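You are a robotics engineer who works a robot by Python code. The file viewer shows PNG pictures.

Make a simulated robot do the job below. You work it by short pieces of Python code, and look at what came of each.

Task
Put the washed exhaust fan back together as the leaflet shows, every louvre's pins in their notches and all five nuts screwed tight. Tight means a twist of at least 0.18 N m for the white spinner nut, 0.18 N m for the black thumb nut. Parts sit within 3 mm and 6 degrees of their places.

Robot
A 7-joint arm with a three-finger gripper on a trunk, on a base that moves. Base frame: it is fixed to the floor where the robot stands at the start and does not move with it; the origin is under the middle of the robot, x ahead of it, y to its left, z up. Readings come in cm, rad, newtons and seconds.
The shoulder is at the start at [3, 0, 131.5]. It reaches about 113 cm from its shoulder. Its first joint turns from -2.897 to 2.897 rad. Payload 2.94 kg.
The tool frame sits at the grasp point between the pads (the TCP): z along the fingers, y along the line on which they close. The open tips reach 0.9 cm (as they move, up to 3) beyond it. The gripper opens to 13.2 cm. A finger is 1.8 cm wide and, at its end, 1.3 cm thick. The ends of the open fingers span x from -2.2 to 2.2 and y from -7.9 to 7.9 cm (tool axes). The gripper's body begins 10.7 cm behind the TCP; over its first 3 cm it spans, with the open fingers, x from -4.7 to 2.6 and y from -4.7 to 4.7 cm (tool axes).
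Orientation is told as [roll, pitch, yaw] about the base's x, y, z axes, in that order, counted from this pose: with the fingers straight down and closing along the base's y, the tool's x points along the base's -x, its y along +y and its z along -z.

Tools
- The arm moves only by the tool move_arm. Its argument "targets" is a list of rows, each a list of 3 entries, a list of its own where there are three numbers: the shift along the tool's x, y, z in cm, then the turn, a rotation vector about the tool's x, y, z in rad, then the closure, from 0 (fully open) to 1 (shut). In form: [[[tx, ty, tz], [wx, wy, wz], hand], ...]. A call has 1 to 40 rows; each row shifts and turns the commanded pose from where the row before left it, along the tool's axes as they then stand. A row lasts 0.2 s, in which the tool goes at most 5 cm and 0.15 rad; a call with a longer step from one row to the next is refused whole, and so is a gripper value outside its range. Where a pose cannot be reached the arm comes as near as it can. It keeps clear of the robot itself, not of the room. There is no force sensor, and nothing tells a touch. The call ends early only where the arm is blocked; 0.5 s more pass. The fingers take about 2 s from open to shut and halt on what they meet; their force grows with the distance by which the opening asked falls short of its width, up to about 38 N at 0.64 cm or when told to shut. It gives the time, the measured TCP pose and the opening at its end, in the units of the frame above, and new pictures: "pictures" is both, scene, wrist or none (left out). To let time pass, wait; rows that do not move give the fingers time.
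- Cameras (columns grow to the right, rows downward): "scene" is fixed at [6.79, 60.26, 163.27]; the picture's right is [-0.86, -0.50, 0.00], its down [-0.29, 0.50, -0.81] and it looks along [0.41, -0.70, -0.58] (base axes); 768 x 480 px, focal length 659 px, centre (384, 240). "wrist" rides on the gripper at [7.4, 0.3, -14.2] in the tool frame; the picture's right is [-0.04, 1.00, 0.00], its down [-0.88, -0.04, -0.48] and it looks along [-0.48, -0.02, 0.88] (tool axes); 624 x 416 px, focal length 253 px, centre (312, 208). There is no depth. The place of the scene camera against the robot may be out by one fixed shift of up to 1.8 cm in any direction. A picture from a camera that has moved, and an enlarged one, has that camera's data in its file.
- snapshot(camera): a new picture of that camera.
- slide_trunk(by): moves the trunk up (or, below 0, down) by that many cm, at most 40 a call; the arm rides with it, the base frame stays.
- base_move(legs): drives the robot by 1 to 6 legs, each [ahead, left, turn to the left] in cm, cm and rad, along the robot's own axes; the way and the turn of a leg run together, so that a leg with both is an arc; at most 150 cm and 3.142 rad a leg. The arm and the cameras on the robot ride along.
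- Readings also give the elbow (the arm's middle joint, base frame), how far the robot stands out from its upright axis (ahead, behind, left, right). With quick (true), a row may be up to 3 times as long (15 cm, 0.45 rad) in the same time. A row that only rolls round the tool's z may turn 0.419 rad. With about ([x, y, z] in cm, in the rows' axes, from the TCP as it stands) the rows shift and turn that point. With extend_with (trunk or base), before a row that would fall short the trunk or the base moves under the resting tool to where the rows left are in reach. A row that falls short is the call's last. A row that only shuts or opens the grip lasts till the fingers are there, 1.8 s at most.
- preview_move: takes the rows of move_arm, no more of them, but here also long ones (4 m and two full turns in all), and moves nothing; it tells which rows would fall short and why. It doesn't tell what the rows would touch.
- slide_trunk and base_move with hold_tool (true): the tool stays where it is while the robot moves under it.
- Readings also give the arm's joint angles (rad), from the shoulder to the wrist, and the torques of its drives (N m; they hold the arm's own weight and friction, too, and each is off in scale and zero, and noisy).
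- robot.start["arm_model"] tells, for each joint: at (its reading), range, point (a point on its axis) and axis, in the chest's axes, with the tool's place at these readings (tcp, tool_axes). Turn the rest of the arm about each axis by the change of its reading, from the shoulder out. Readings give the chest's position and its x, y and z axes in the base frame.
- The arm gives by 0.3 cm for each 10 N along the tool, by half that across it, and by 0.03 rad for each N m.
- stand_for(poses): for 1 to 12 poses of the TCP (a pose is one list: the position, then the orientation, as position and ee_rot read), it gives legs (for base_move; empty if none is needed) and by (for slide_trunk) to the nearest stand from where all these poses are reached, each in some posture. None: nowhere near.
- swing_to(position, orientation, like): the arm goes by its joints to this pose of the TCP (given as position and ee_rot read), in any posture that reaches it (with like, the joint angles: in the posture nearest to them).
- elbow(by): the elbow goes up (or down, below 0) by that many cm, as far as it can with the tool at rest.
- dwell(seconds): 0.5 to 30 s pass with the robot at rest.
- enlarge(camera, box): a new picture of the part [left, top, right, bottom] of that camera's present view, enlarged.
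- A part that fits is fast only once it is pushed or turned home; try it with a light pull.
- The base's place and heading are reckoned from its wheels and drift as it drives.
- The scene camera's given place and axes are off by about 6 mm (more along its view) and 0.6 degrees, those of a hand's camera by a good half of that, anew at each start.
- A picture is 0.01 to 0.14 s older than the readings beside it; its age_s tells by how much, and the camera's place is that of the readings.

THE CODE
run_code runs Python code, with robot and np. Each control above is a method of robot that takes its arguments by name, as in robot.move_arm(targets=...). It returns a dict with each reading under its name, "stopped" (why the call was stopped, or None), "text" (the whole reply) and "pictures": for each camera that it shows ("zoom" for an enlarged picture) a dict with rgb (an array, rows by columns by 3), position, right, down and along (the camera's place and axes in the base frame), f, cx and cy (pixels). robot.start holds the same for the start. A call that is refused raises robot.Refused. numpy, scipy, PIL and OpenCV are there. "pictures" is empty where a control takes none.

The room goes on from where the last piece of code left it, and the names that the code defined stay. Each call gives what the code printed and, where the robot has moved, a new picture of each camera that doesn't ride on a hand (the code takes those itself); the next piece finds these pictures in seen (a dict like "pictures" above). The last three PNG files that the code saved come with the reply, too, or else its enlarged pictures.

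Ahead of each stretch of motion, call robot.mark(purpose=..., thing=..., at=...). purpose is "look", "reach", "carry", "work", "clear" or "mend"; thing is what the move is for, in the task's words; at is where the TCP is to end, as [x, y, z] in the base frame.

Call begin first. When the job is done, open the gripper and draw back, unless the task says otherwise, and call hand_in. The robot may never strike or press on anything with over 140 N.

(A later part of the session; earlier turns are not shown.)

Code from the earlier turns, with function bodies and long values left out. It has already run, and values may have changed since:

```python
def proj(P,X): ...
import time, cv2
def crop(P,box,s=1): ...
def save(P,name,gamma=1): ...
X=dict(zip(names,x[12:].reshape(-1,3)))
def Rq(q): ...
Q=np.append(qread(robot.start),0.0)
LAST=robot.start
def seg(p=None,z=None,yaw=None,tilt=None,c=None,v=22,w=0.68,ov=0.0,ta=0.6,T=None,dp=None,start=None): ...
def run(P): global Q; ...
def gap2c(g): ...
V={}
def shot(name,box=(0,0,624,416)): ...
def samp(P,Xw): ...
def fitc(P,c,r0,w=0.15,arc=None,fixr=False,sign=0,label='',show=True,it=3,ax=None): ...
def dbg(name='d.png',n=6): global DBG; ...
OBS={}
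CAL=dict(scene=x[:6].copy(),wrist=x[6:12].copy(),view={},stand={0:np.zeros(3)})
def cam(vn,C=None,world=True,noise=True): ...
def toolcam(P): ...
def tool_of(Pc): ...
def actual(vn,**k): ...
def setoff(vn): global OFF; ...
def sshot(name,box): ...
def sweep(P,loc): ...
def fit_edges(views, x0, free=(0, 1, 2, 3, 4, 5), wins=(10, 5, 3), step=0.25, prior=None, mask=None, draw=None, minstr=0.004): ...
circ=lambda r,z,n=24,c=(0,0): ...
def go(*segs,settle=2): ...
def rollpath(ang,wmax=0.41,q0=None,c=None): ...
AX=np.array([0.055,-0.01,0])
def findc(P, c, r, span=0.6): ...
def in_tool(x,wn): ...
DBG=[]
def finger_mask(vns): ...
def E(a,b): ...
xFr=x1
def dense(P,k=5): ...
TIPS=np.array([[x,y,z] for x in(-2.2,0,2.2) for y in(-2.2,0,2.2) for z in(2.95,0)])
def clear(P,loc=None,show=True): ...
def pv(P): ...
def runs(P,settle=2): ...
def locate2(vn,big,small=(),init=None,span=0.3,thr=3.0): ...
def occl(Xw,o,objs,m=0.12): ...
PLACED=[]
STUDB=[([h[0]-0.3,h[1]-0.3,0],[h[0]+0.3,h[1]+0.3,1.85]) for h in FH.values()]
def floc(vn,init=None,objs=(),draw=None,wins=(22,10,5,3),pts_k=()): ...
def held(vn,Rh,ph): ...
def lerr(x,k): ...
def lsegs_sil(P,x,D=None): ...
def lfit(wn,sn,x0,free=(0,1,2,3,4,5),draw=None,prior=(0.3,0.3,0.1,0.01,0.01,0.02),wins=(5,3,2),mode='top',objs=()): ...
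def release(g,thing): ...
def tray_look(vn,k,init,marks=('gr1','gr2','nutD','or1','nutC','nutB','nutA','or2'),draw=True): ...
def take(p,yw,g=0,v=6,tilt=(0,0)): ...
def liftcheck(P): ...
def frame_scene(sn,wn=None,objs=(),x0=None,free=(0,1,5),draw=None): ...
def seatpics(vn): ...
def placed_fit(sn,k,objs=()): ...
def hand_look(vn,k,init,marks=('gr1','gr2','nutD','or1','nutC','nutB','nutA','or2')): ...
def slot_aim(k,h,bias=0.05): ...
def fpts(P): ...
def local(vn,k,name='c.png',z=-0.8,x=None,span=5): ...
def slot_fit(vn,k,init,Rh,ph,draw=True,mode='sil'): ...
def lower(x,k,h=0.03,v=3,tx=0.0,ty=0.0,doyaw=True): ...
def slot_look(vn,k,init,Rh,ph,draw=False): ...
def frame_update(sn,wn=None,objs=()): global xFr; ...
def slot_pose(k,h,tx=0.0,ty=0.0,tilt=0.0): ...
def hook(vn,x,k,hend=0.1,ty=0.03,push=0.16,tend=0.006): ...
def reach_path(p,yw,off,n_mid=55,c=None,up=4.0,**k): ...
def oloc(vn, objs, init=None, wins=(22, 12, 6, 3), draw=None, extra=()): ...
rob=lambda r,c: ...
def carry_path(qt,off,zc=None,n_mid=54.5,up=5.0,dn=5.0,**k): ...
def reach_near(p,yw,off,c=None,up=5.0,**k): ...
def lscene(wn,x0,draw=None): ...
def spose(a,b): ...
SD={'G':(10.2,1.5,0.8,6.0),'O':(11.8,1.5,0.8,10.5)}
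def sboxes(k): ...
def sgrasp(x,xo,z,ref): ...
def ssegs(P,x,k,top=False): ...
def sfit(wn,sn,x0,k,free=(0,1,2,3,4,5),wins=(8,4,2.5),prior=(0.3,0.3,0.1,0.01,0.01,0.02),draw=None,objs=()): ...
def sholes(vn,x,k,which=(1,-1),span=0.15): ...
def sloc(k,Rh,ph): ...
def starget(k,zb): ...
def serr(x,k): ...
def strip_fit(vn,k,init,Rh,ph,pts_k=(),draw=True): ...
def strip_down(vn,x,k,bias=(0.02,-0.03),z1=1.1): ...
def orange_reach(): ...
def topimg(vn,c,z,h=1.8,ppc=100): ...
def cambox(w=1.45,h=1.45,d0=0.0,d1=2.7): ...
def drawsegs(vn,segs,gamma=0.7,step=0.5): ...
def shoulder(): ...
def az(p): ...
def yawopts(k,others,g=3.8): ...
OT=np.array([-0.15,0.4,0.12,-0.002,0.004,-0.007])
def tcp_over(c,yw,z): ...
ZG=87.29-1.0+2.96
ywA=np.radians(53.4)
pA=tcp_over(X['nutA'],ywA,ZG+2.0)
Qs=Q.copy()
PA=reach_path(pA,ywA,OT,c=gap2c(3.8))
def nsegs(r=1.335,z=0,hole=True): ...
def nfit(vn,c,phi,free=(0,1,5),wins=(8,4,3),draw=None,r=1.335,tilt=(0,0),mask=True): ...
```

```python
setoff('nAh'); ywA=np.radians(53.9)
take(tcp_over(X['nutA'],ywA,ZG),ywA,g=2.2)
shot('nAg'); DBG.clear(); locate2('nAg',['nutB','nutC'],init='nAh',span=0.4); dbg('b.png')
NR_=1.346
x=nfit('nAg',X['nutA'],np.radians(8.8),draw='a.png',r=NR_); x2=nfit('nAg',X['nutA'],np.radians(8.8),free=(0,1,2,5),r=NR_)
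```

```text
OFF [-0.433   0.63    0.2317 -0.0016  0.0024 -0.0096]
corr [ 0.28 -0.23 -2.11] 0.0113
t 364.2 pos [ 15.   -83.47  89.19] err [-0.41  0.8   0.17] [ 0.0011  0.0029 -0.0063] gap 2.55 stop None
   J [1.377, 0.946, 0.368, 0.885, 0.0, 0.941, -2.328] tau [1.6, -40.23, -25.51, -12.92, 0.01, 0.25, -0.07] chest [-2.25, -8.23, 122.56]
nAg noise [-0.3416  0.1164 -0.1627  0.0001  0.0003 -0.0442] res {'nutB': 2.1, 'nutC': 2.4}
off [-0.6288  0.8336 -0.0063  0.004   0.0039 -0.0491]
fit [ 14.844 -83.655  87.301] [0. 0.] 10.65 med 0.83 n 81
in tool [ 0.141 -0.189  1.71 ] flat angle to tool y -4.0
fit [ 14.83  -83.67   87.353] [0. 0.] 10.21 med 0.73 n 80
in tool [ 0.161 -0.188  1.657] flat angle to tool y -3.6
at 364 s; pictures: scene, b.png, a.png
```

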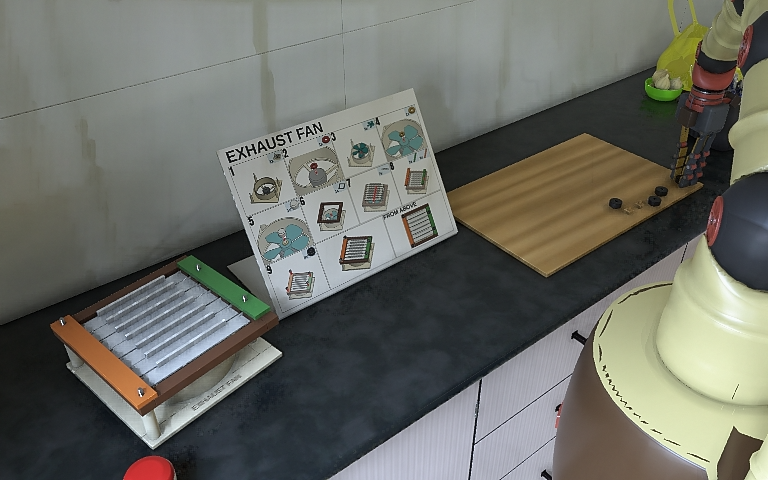

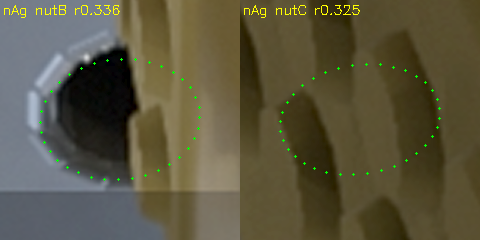

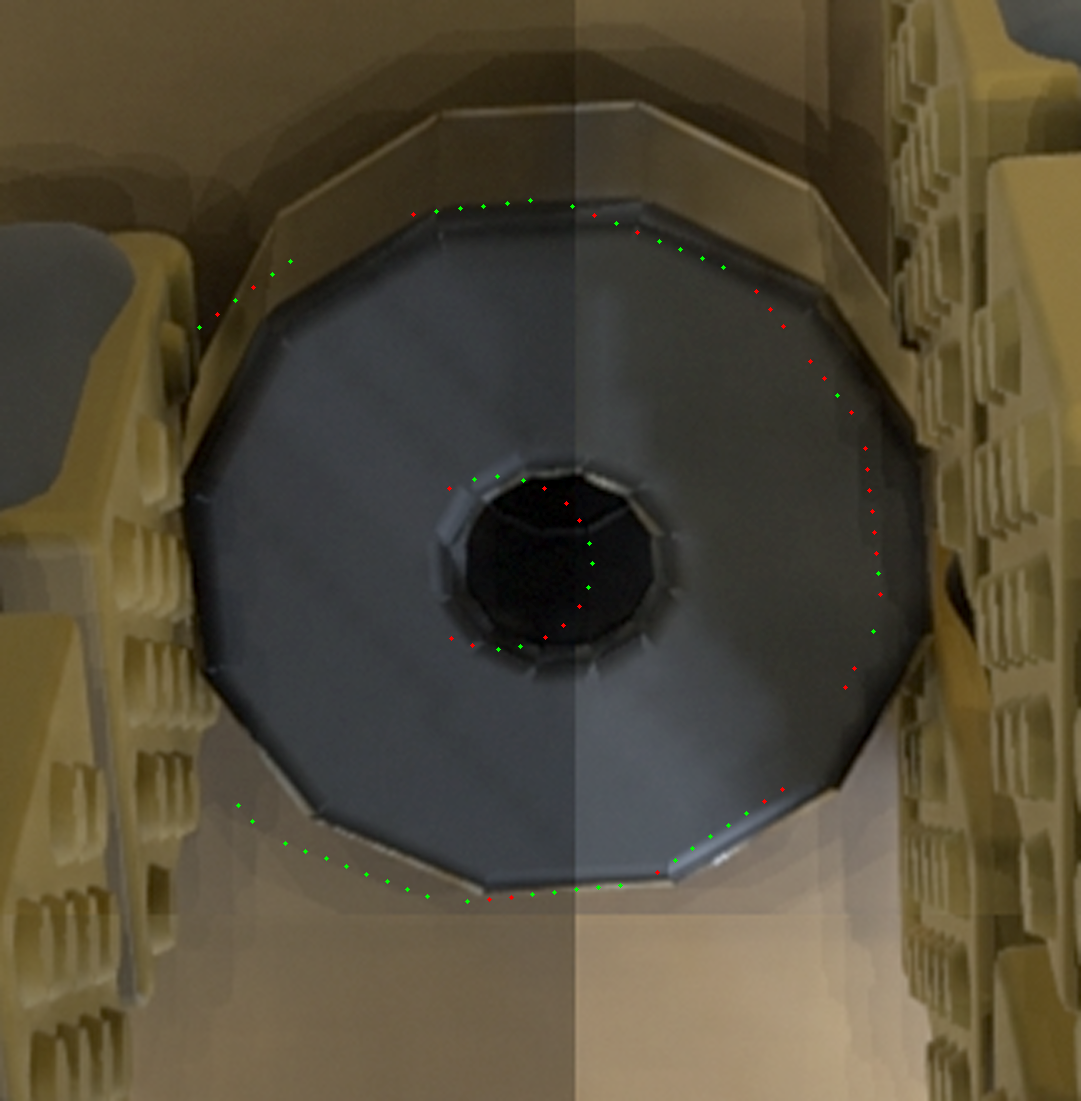

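```python
CAL['view']['nAg']=CAL['view']['nAh'].copy()
for k in [k for k in OBS if k[0]=='nAg']: OBS.pop(k)
def nheld(vn,z=1.95,phi=15,draw=None,xy=AX[:2],wins=(14,7,4,3),quiet=False):
    P=toolcam(V[vn]); best=None
    S=[s for s in circ(NR_,0,12)]+circ(0.335,0,12)
    def m(vi,Xw,uv): return np.abs(Xw[:,1])<1.2
    for ph in ([phi] if phi is not None else [0,7.5,15,22.5]):
        import io,contextlib
        buf=io.StringIO()
        with contextlib.redirect_stdout(buf):
            x=fit_edges([(P,S)],np.r_[xy,z,0,0,np.radians(ph)],free=(0,1,5),wins=wins,step=0.08,mask=m)
        med=float(buf.getvalue().split('med')[1].split()[0])
        if best is None or med<best[0]: best=(med,x)
    x=best[1]; print('fixed z: ',x[:3].round(3),round(np.degrees(x[5])%30,1),'med',best[0])
    x2=fit_edges([(P,S)],x,free=(0,1,2,5),wins=(4,3,2),step=0.08,mask=m,draw=[draw] if draw else None)
    return x,x2
print(actual('nAg'))
xa,xb=nheld('nAg',z=actual('nAg')[2]-87.3,draw='a.png')
x2=nfit('nAh',X['nutA'],np.radians(8.8),free=(0,1,2,5),r=NR_)
```

```text
[ 14.95815524 -83.65491417  89.19773672   0.00537882   0.00130884   0.94499062]
fixed z:  [0.078 0.019 1.898] 14.1 med 0.27
fit [0.095 0.02  1.859] [0. 0.] 14.15 med 0.25 n 96
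fit [ 14.942 -83.702  87.285] [0. 0.] 8.8 med 0.31 n 120
in tool [ 0.093 -0.365  4.077] flat angle to tool y -0.6
at 364 s; pictures: a.png
```

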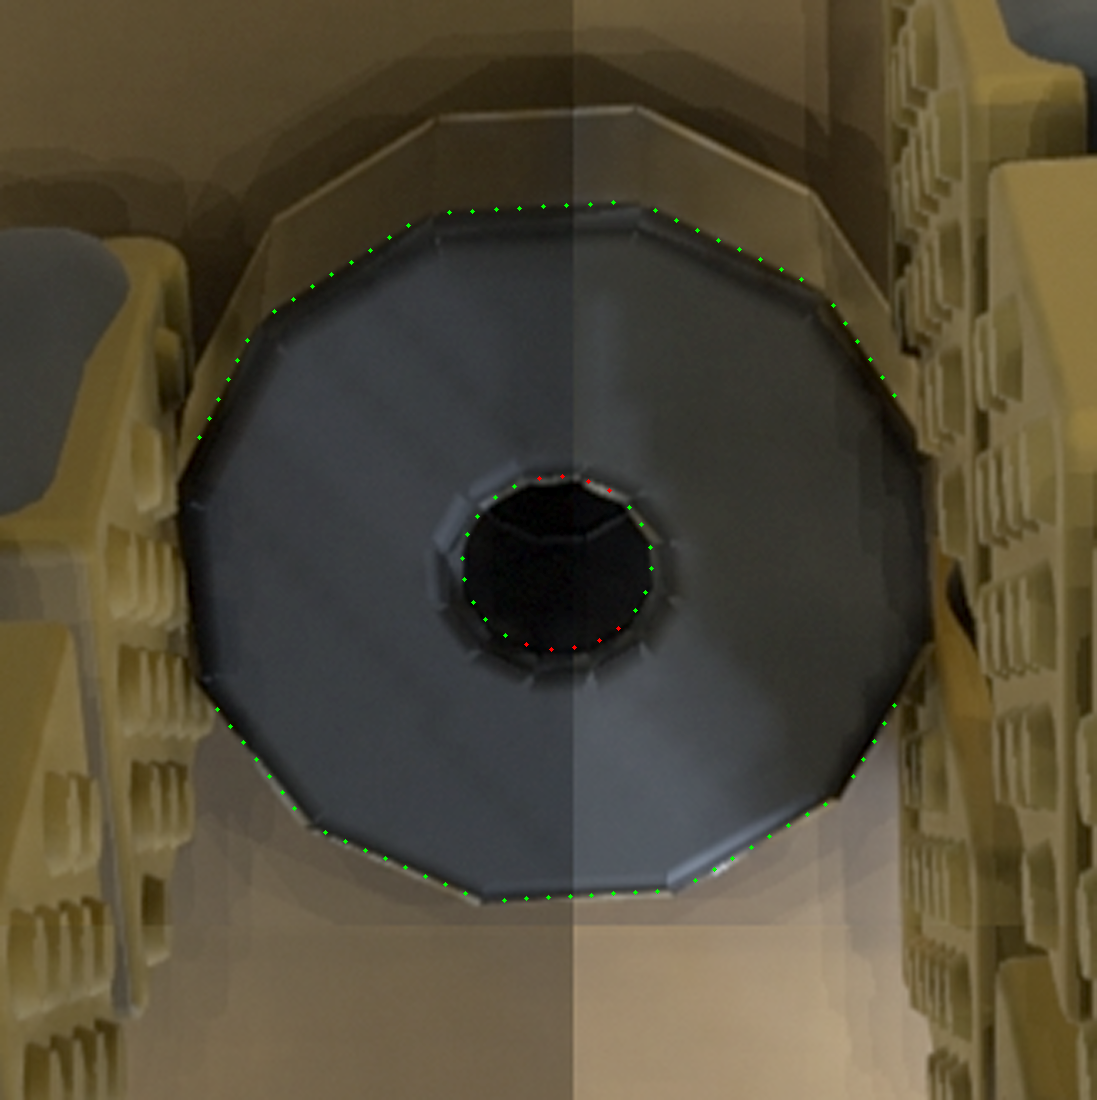

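```python
NH=1.45; HP=np.array([0.08,0.015,1.89]); ANG=np.radians(330)
def over_stud(k,h,hp,j=-2.88):
    yw=float(az(X[k]))-j+0.004; R=Rq([0,0,0,0,0,yw]); p=X[k]+[0,0,h+NH]-R@hp
    return np.r_[p,0,0,yw,Q[6]]
OH=np.array([0.2,0.12,-0.05,-0.002,0.002,-0.005])
qt=over_stud('sNR',0.8,HP); print(qt)
NLOC=np.array([[1.35*np.cos(a),1.35*np.sin(a),3.35] for a in np.arange(8)*np.pi/4]+[[0,0,3.35]])
PC=carry_path(qt,OH,zc=101.0,dn=2.4,fy=(0.1,0.93)); clear(PC,NLOC); liftcheck(PC); print((az(PC[:,:2])-PC[:,5]).round(2)); pv(PC)
def trayclear(P,keys,loc=None):
    D=dense(P); pts=sweep(D,np.vstack([TIPS*[1,1.25,1]]+([loc] if loc is not None else [])))
    for k in keys:
        d=pts-X[k]; print(k,np.hypot(np.maximum(np.linalg.norm(d[...,:2],axis=-1)-1.35,0),np.maximum(d[...,2],0)).min().round(2),end='; ')
    print()
trayclear(PC,['nutB','nutC','nutD','red','brass'],NLOC)
```

```text
[65.75007888  4.33955817 99.69852507  0.          0.          3.06663518  0.83333333]
27 rows; leaflet 6.64 studs {'sFL': 23.71, 'sNL': 18.66, 'sFR': 10.32, 'sNR': 1.09}
[[44.6, -73.2, 89.3, 54.5], [44.6, -72.0, 93.6, 54.5], [44.7, -63.3, 96.2, 58.9], [45.5, -54.0, 97.2, 71.2], [47.2, -44.8, 98.1, 83.9], [49.4, -35.7, 98.9, 96.7], [51.5, -26.6, 99.6, 109.4], [53.1, -17.4, 100.2, 122.2], [54.0, -8.1, 100.7, 135.0], [54.6, 1.3, 101.0, 147.7], [55.3, 10.6, 101.3, 160.5], [56.9, 19.9, 101.6, 172.4], [59.5, 27.0, 101.3, 176.0], [59.7, 27.4, 99.7, 176.0]]
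at + 1.5 lateral 0.03 yaw 0.0
at + 3 lateral 0.61 yaw 0.0
[-2.33 -2.33 -2.33 -2.31 -2.34 -2.39 -2.45 -2.5  -2.55 -2.59 -2.62 -2.64 -2.67 -2.69 -2.71 -2.73 -2.75 -2.77 -2.79 -2.81 -2.84 -2.88 -2.91 -2.91 -2.89 -2.89
 -2.89]
every row is in reach
nutB 4.27; nutC 5.66; nutD 6.46; red 6.75; brass 6.32;
at 364 s; pictures: scene
```

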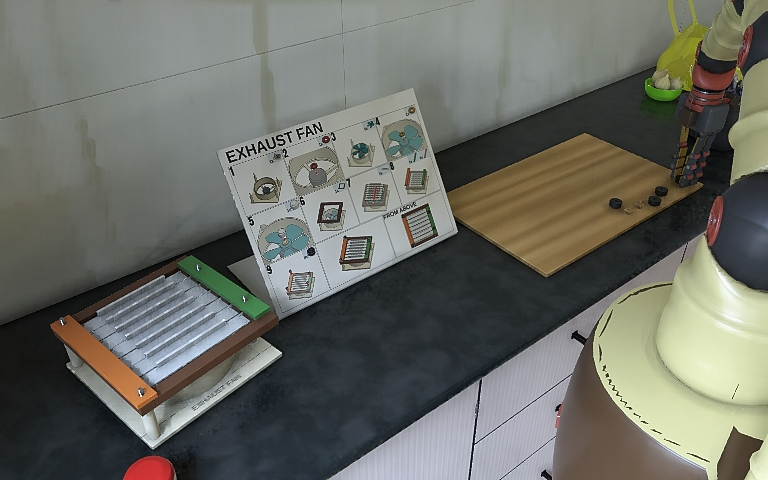

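```python
robot.mark(purpose='carry',thing='black thumb nut',at=[float(v) for v in qt[:3]-[0,0,1.3]])
runs(PC); shot('nAp'); sshot('s_nAp',[158,235,286,315]); save(V['s_nAp'],'b.png',0.8)
save(cv2.resize(V['nAp']['rgb'],None,fx=0.4,fy=0.4,interpolation=cv2.INTER_AREA),'a.png',0.7)
xa,xb=nheld('nAp',z=1.89)
print([ (np.round(o[0],2).tolist(),len(o[1])) if not callable(o[0]) else 'fn' for o in PLACED]); print(SD)
```

```text
t 370.9 pos [66.04  4.4  99.72] err [ 0.49  0.18 -0.03] [-0.0042 -0.0008 -0.0116] gap 2.55 stop None
   J [-0.187, 0.499, 0.501, 1.286, -0.003, 0.848, -2.878] tau [0.31, -31.62, -23.75, -12.23, -0.03, 0.22, -0.11] chest [-1.64, -7.25, 122.56]
fixed z:  [0.075 0.02  1.89 ] 14.6 med 0.27
fit [0.089 0.021 1.856] [0. 0.] 14.52 med 0.25 n 95
[([67.02, 14.87, 92.93, -0.0, 0.01, -1.75], 4), ([69.69, 14.4, 92.92, 0.0, 0.0, -1.75], 4), ([72.29, 13.77, 92.93, 0.0, 0.0, -1.75], 4), ([74.98, 13.27, 92.93, 0.0, 0.0, -1.75], 4), ([82.93, 11.81, 92.94, 0.0, 0.0, -1.75], 4), ([80.31, 12.29, 92.93, 0.0, 0.0, -1.75], 4), ([77.67, 12.81, 92.93, 0.0, 0.0, -1.75], 4), ([71.68, 3.2, 94.53, 0.0, 0.0, 2.95], 1)]
{'G': (10.2, 1.5, 0.8, 6.0), 'O': (11.8, 1.5, 0.8, 10.5)}
at 371 s; pictures: scene, b.png, a.png
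```

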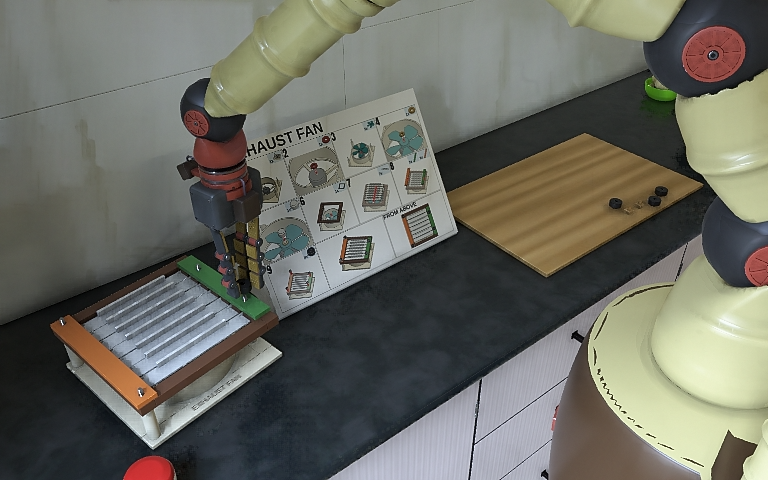

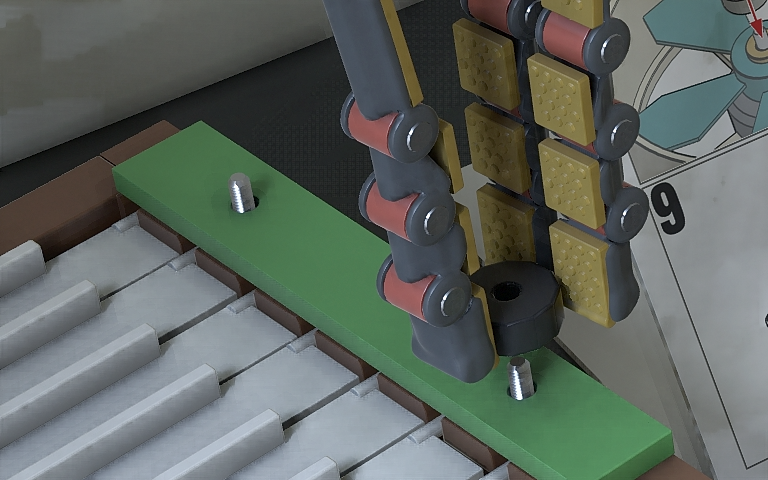

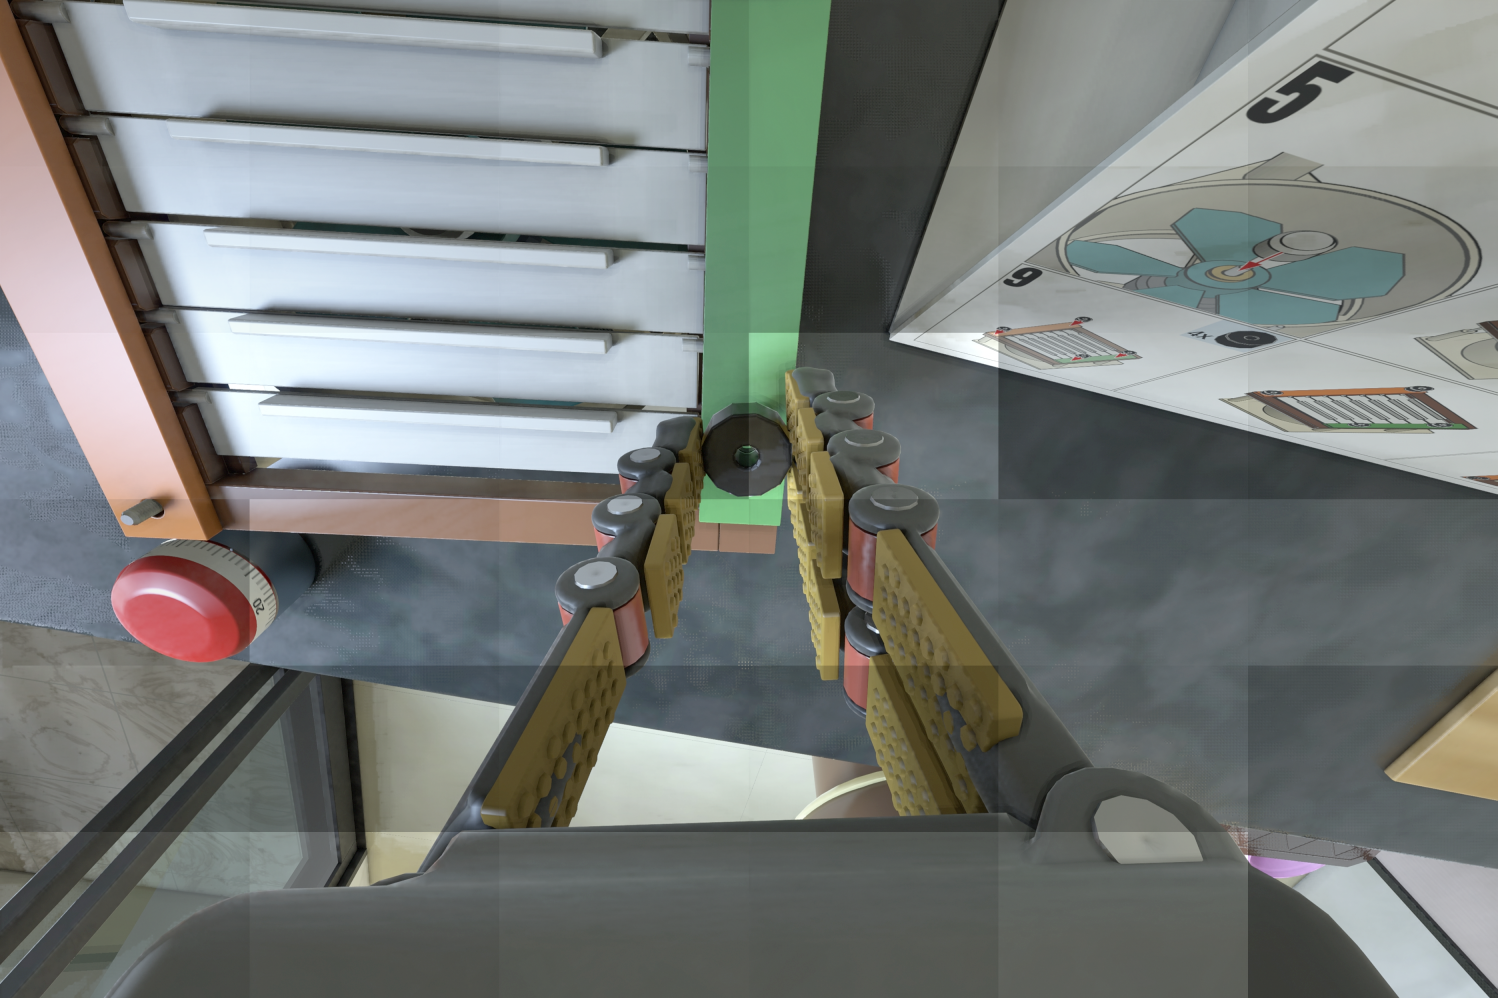

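```python
P=cam('s10'); XS={}
for k in 'GO':
    x0=starget(k,93.73); XS[k]=fit_edges([(P,ssegs(P,x0,k))],x0,free=(0,1,5),wins=(6,3,2),mask=lambda vi,Xw,uv:occl(Xw,P['position'],[(xFr,STUDB)],0.03)); print(k,(XS[k]-x0).round(3))
PLACED[7]=(XS['G'],sboxes('G')); PLACED.append((XS['O'],sboxes('O')))
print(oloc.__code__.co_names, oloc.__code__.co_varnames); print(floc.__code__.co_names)
def nbox(vn,hp):
    return (held(vn,np.diag([1,-1,-1.]),hp),[([-1.45,-1.45,-1.45],[1.45,1.45,0])])
DBG.clear(); floc('nAp',init='od',objs=[(lambda:held('nAp',np.diag([1,-1,-1.]),HP),[([-1.45,-1.45,-1.45],[1.45,1.45,0])])],draw='a.png',wins=(22,12,7,4,3),pts_k=['sNL']); dbg('b.png')
def nut_err(vn,k,hp):
    pt,Rt=tool_of(cam(vn)); b=pt+Rt@(hp+[0,0,NH]); a=pt+Rt@[AX[0],AX[1],hp[2]+NH]; print(vn,'boss-stud',(b-X[k]).round(3),'axis-stud',(a-X[k])[:2].round(3),'tilt',actual(vn)[3:5].round(4)); return b-X[k]
nut_err('nAp','sNR',HP)
```

```text
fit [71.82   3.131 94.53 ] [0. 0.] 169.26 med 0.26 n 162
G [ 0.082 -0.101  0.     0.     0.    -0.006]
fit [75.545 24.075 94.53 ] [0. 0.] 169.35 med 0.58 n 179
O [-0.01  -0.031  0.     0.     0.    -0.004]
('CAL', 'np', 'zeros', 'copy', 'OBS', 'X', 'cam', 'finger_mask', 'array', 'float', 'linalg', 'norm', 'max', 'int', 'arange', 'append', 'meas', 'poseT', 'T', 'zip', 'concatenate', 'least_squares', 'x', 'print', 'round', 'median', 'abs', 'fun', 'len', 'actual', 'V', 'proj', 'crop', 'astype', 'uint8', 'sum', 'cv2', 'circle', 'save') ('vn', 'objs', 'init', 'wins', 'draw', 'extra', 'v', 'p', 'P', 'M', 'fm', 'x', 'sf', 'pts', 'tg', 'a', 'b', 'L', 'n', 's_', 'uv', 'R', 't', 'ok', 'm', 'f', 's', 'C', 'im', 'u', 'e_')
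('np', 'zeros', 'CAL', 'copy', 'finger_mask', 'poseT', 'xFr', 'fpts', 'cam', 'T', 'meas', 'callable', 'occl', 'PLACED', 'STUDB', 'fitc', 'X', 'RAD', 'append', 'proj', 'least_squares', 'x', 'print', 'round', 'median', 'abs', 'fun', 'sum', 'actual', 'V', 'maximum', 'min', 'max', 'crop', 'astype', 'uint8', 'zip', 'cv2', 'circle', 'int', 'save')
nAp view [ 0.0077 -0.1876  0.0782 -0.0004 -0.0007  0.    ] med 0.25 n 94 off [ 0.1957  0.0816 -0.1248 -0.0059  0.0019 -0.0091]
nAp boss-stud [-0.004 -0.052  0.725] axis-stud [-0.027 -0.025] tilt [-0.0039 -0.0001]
at 371 s; pictures: a.png, b.png
```

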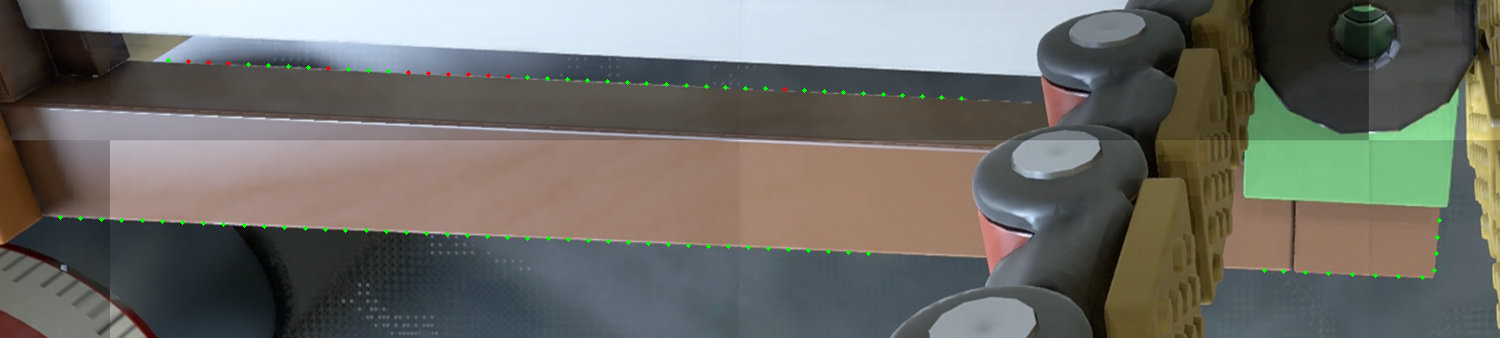

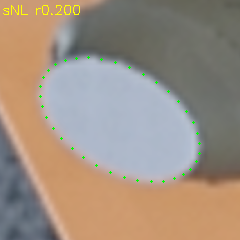

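```python
def stud_scene(sn,k,show=True):
    P=cam(sn); c=X[k]; o=P['position']; d=(c-o); d[2]=0; d/=np.linalg.norm(d); s=np.array([-d[1],d[0],0])
    # silhouette sides and the far rim of the tip
    S=[E(s*0.3+[0,0,-0.15],s*0.3+[0,0,-0.7]),E(-s*0.3+[0,0,-0.15],-s*0.3+[0,0,-0.7])]
    a0=np.arctan2(d[1],d[0]); an=a0+np.radians(np.arange(-50,51,20)); pts=np.stack([0.21*np.cos(an),0.21*np.sin(an),0*an],-1); S+=[(pts[i],pts[i+1]) for i in range(len(pts)-1)]
    return S
def scene_rel(sn,vn,k,hp,name='a.png'):
    P=cam(sn); pt,Rt=tool_of(cam(vn)); top=pt+Rt@hp; DBG.clear()
    c=findc(P,top,0.33,0.3); c,r_,e=fitc(P,c,0.33,0.1,fixr=True,label='hole'); print('nut hole seen - predicted',(c-top).round(3))
    uv=proj(P,(top+X[k])/2); C=crop(P,[uv[0]-70,uv[1]-75,uv[0]+70,uv[1]+85],6); im=(255*(C['rgb']/255.)**0.6).astype(np.uint8)
    for cc,r_,col in[(top,0.33,(0,255,0)),(X[k],0.2,(255,0,0)),(X[k]-[0,0,0.13],0.3,(255,0,0)),(X[k]-[0,0,1.03],0.3,(255,0,0))]:
        for u in proj(C,cc+r_*np.array([[np.cos(a),np.sin(a),0] for a in np.arange(24)*np.pi/12])): cv2.circle(im,(int(u[0]),int(u[1])),2,col,-1)
    save(im,name); return c
scene_rel('s_nAp','nAp','sNR',HP)
ims=[]
for sn in['s10']:
    P=cam(sn)
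    for k in('sNR','sFR','sNL','sFL'):
        uv=proj(P,X[k]-[0,0,0.5]); C=crop(P,[uv[0]-30,uv[1]-40,uv[0]+30,uv[1]+40],6); im=(255*(C['rgb']/255.)**0.7).astype(np.uint8)
        for cc,r_,col in[(X[k],0.2,(255,0,0)),(X[k]-[0,0,1.03],0.3,(255,0,0))]:
            for u in proj(C,cc+r_*np.array([[np.cos(a),np.sin(a),0] for a in np.arange(24)*np.pi/12])): cv2.circle(im,(int(u[0]),int(u[1])),2,col,-1)
        ims.append(cv2.resize(im,(360,480)))
save(np.hstack(ims),'b.png')
```

```text
nut hole seen - predicted [ 0.077 -0.05   0.   ]
at 371 s; pictures: a.png, b.png
```

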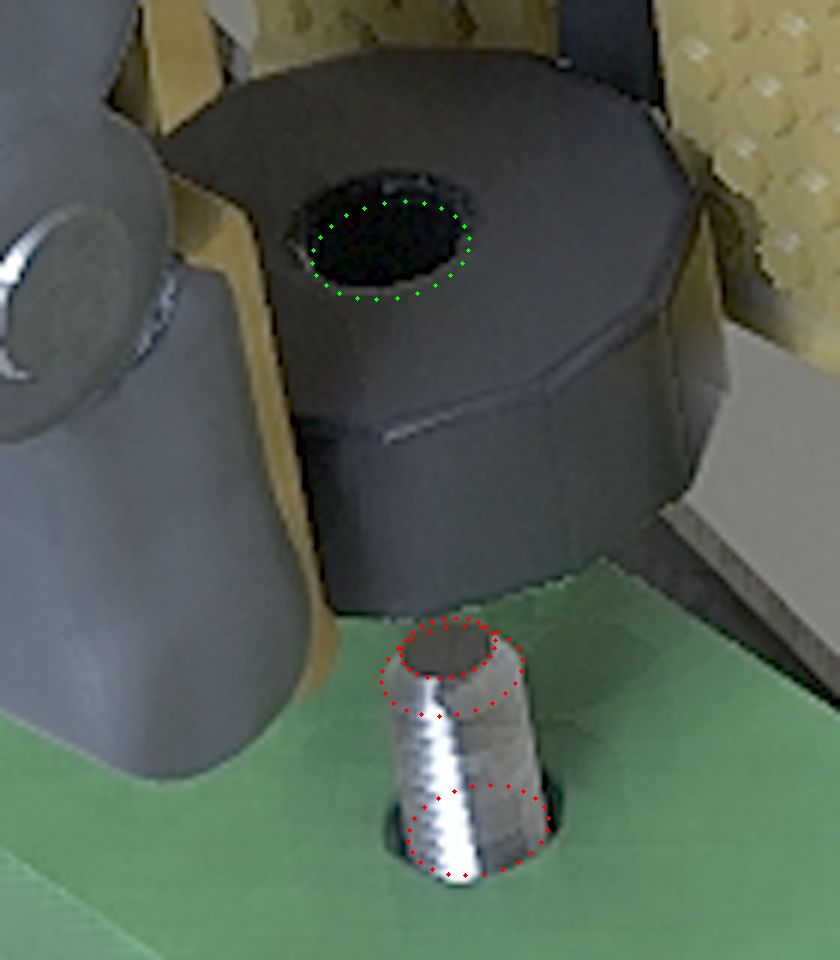

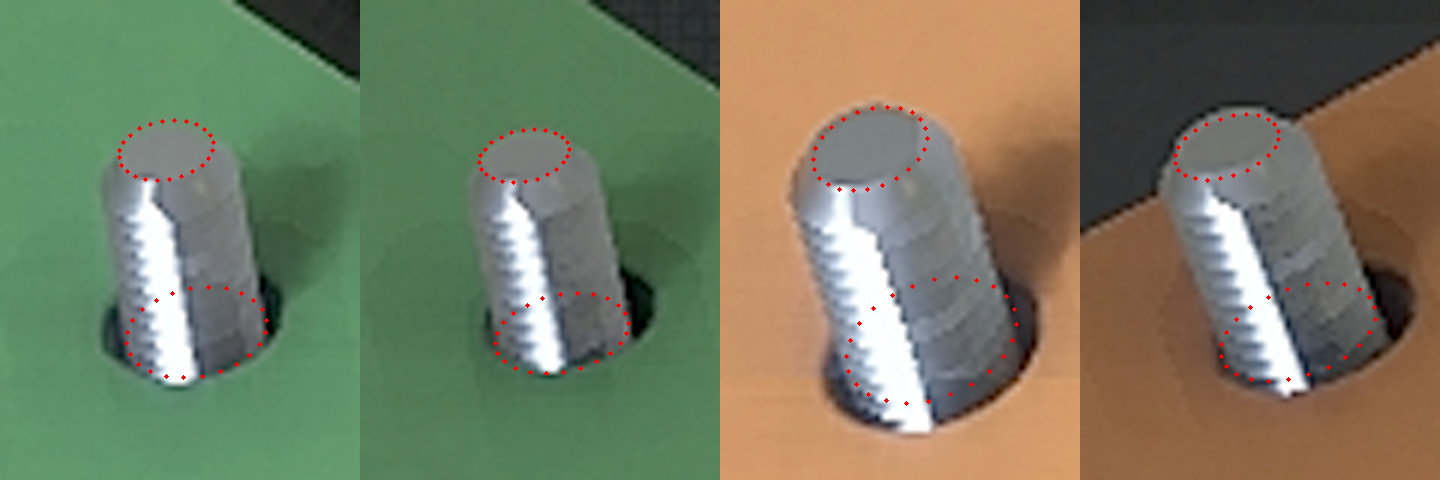

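```python
setoff('nAp')
go(seg(dp=[-0.04,0.02,-1.22],tilt=Q[3:5]+[0.002,0],v=2.0),settle=1)
shot('nAd'); sshot('s_nAd',[158,235,286,315])
def nview(vn,k,init,pts=(),draw=None):
    DBG.clear(); floc(vn,init=init,objs=[(lambda:held(vn,np.diag([1,-1,-1.]),HP),[([-1.45,-1.45,-1.45],[1.45,1.45,0])])],draw=draw,wins=(22,12,7,4,3),pts_k=list(pts)); DBG.clear()
nview('nAd','sNR','nAp',['sNL']); xa,xb=nheld('nAd',z=1.89,draw='b.png'); nut_err('nAd','sNR',HP); scene_rel('s_nAd','nAd','sNR',HP)
```

```text
OFF [ 0.1957  0.0816 -0.1248 -0.0059  0.0019 -0.0091]
t 372.6 pos [65.96  4.47 98.52] err [ 0.45  0.23 -0.01] [-0.0082 -0.0007 -0.0096] gap 2.55 stop None
   J [-0.188, 0.511, 0.508, 1.285, -0.003, 0.831, -2.878] tau [1.78, -32.37, -23.7, -11.75, -0.01, 0.19, 0.01] chest [-1.6, -7.2, 122.56]
nAd view [-1.5763 -0.0055 -2.3212 -0.0041  0.0012  0.001 ] med 0.81 n 91 off [-1.4066  0.1891 -2.3262 -0.0136  0.0036 -0.0064]
fixed z:  [0.073 0.019 1.89 ] 14.3 med 0.26
fit [0.079 0.019 1.877] [0. 0.] 14.37 med 0.26 n 95
nAd boss-stud [-1.652  0.057 -2.696] axis-stud [-1.675  0.084] tilt [-0.0096  0.0016]
nut hole seen - predicted [ 0.198 -0.108  0.   ]
at 373 s; pictures: scene, b.png, a.png
```

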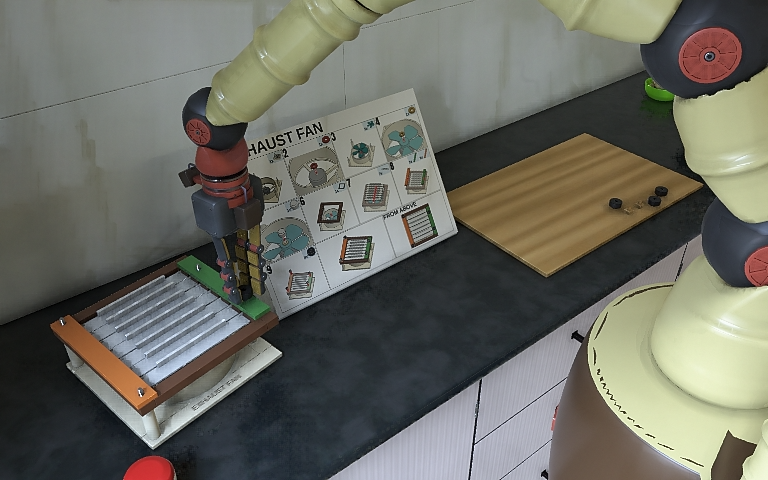

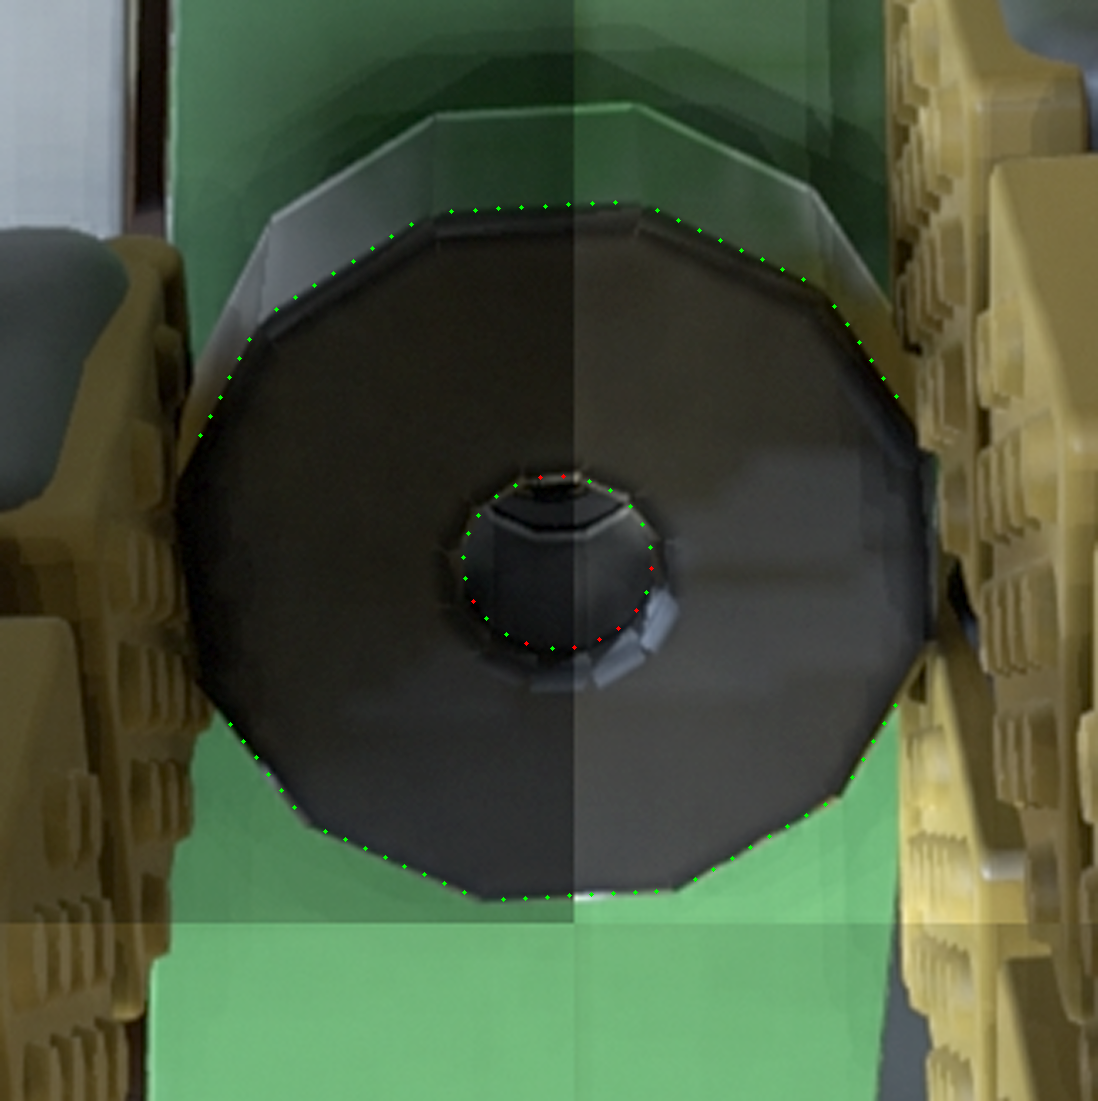

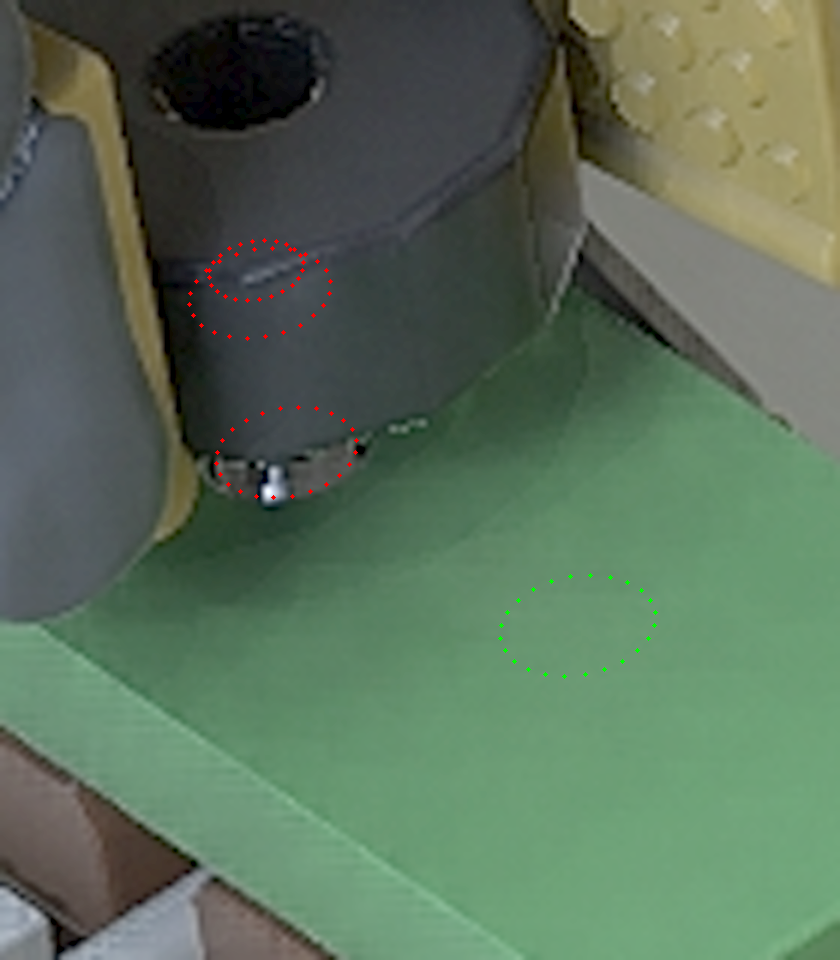

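```python
CAL['view']['nAd']=CAL['view']['nAp'].copy()
def nut_z(sn,k,z0,name=None,span=0.5):
    P=cam(sn); zs=np.arange(z0-span,z0+span,0.01); an=np.radians(np.arange(0,360,10.)); dr=np.stack([np.cos(an),np.sin(an),0*an],-1)
    G=np.stack([0*zs+X[k][0],0*zs+X[k][1],zs],-1)
    sc=(np.log(samp(P,G[:,None]+0.42*dr)+15).mean(2)-np.log(samp(P,G[:,None]+0.25*dr)+15).mean(2)).clip(-0.3,0.5).mean(1); c=G[sc.argmax()]
    c2,r_,e=fitc(P,c,0.35,0.1,fixr=True,show=False); o,d=P['position'],c2-P['position']; s=((X[k]-o)[:2]@d[:2])/(d[:2]@d[:2]); w=o+s*d
    print(sn,'nut top z',round(c[2],2),round(w[2],3),'side',round(float(np.linalg.norm((w-X[k])[:2])),3),'score',sc.max().round(2))
    if name:
        uv=proj(P,c); C=crop(P,[uv[0]-90,uv[1]-60,uv[0]+90,uv[1]+90],5); im=(255*(C['rgb']/255.)**0.6).astype(np.uint8)
        for u in proj(C,c2+0.35*dr): cv2.circle(im,(int(u[0]),int(u[1])),1,(0,255,0),-1)
        save(im,name)
    return w[2]
nut_z('s_nAp','sNR',97.8); nut_z('s_nAd','sNR',96.6)
go(seg(dp=[0,0,-0.3],v=1.5),settle=1)
SB={'sNR':[158,235,286,315],'sFR':[140,215,268,295],'sNL':[80,335,208,415],'sFL':[0,265,128,345]}
sshot('sx',SB['sNR']); nut_z('sx','sNR',96.4,'a.png')
```

```text
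s_nAp nut top z 97.89 97.917 side 0.025 score 0.48
s_nAd nut top z 96.63 96.619 side 0.047 score 0.45
t 373.5 pos [65.87  4.45 98.4 ] err [0.36 0.21 0.17] [-0.0056 -0.0049 -0.0146] gap 2.49 stop None
   J [-0.188, 0.511, 0.511, 1.286, -0.002, 0.822, -2.878] tau [1.94, -30.13, -22.0, -10.69, -0.27, 0.67, -0.05] chest [-1.62, -7.21, 122.57]
sx nut top z 96.44 96.414 side 0.023 score 0.47
at 374 s; pictures: scene, a.png
```

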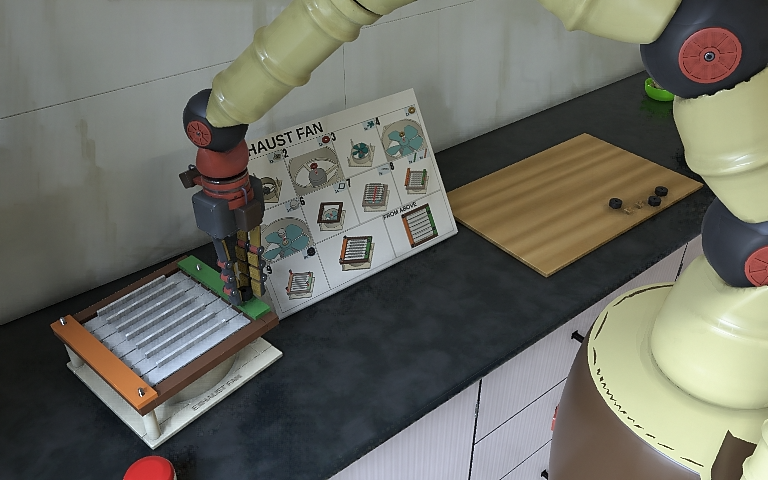

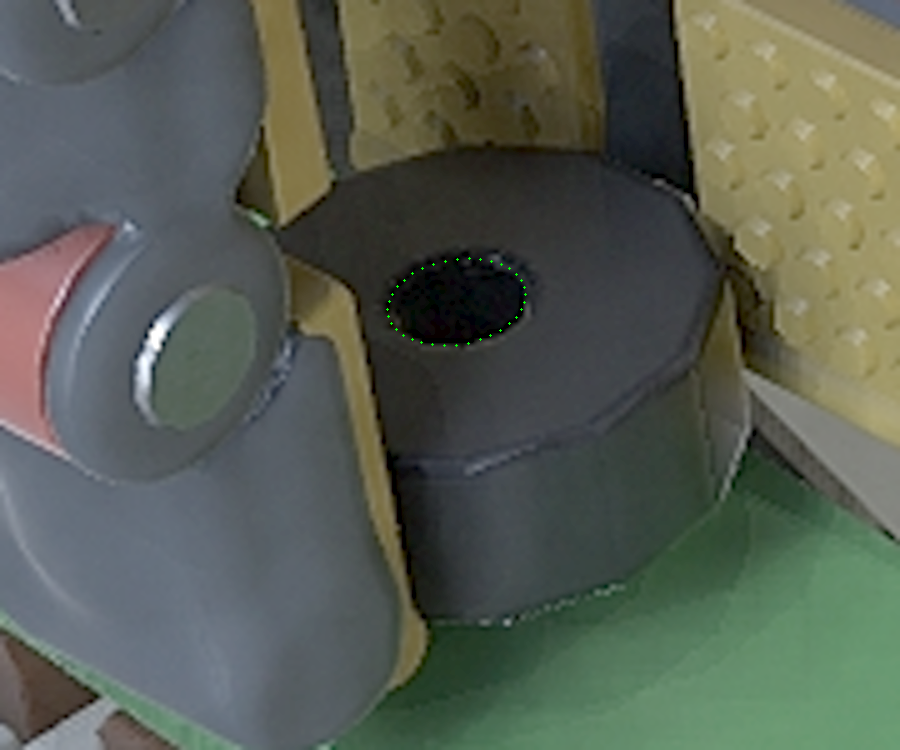

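```python
robot.mark(purpose='work',thing='black thumb nut',at=[float(v) for v in np.r_[X['sNR'][:2],97.9]])
run(rollpath(ANG,0.415))
def look(k,z0,phi=15,zt=1.89):
    sshot('sx',SB[k]); z=nut_z('sx',k,z0,'a.png',span=0.3); shot('wx',(208,104,416,277)); 
    xa,xb=nheld('wx',z=zt,phi=phi,draw='b.png'); R=Rq(Q); print('nut - axis (world)',(R@np.r_[xb[:2]-AX[:2],0])[:2].round(3),'tool z',xb[2].round(3),'lag',round(-LAST['joint angles'][0]-Q[5]-LAST['joint angles'][6],4)); return z,xb
z,xb=look('sNR',96.33)
```

```text
t 377.1 pos [65.83  4.46 98.13] err [ 0.32  0.22 -0.1 ] [-0.0054 -0.002  -0.0071] gap 2.49 stop None
   J [-0.188, 0.511, 0.511, 1.288, 0.0, 0.82, 2.876] tau [0.85, -32.37, -23.04, -12.06, 0.2, 0.62, 0.01] chest [-1.59, -7.24, 122.56]
sx nut top z 96.03 96.043 side 0.033 score -0.02
fixed z:  [0.034 0.021 1.89 ] 12.0 med 0.47
fit [0.056 0.022 1.842] [0. 0.] 12.12 med 0.24 n 96
nut - axis (world) [ 0.014 -0.028] tool z 1.842 lag -0.0
at 377 s; pictures: scene, a.png, b.png
```

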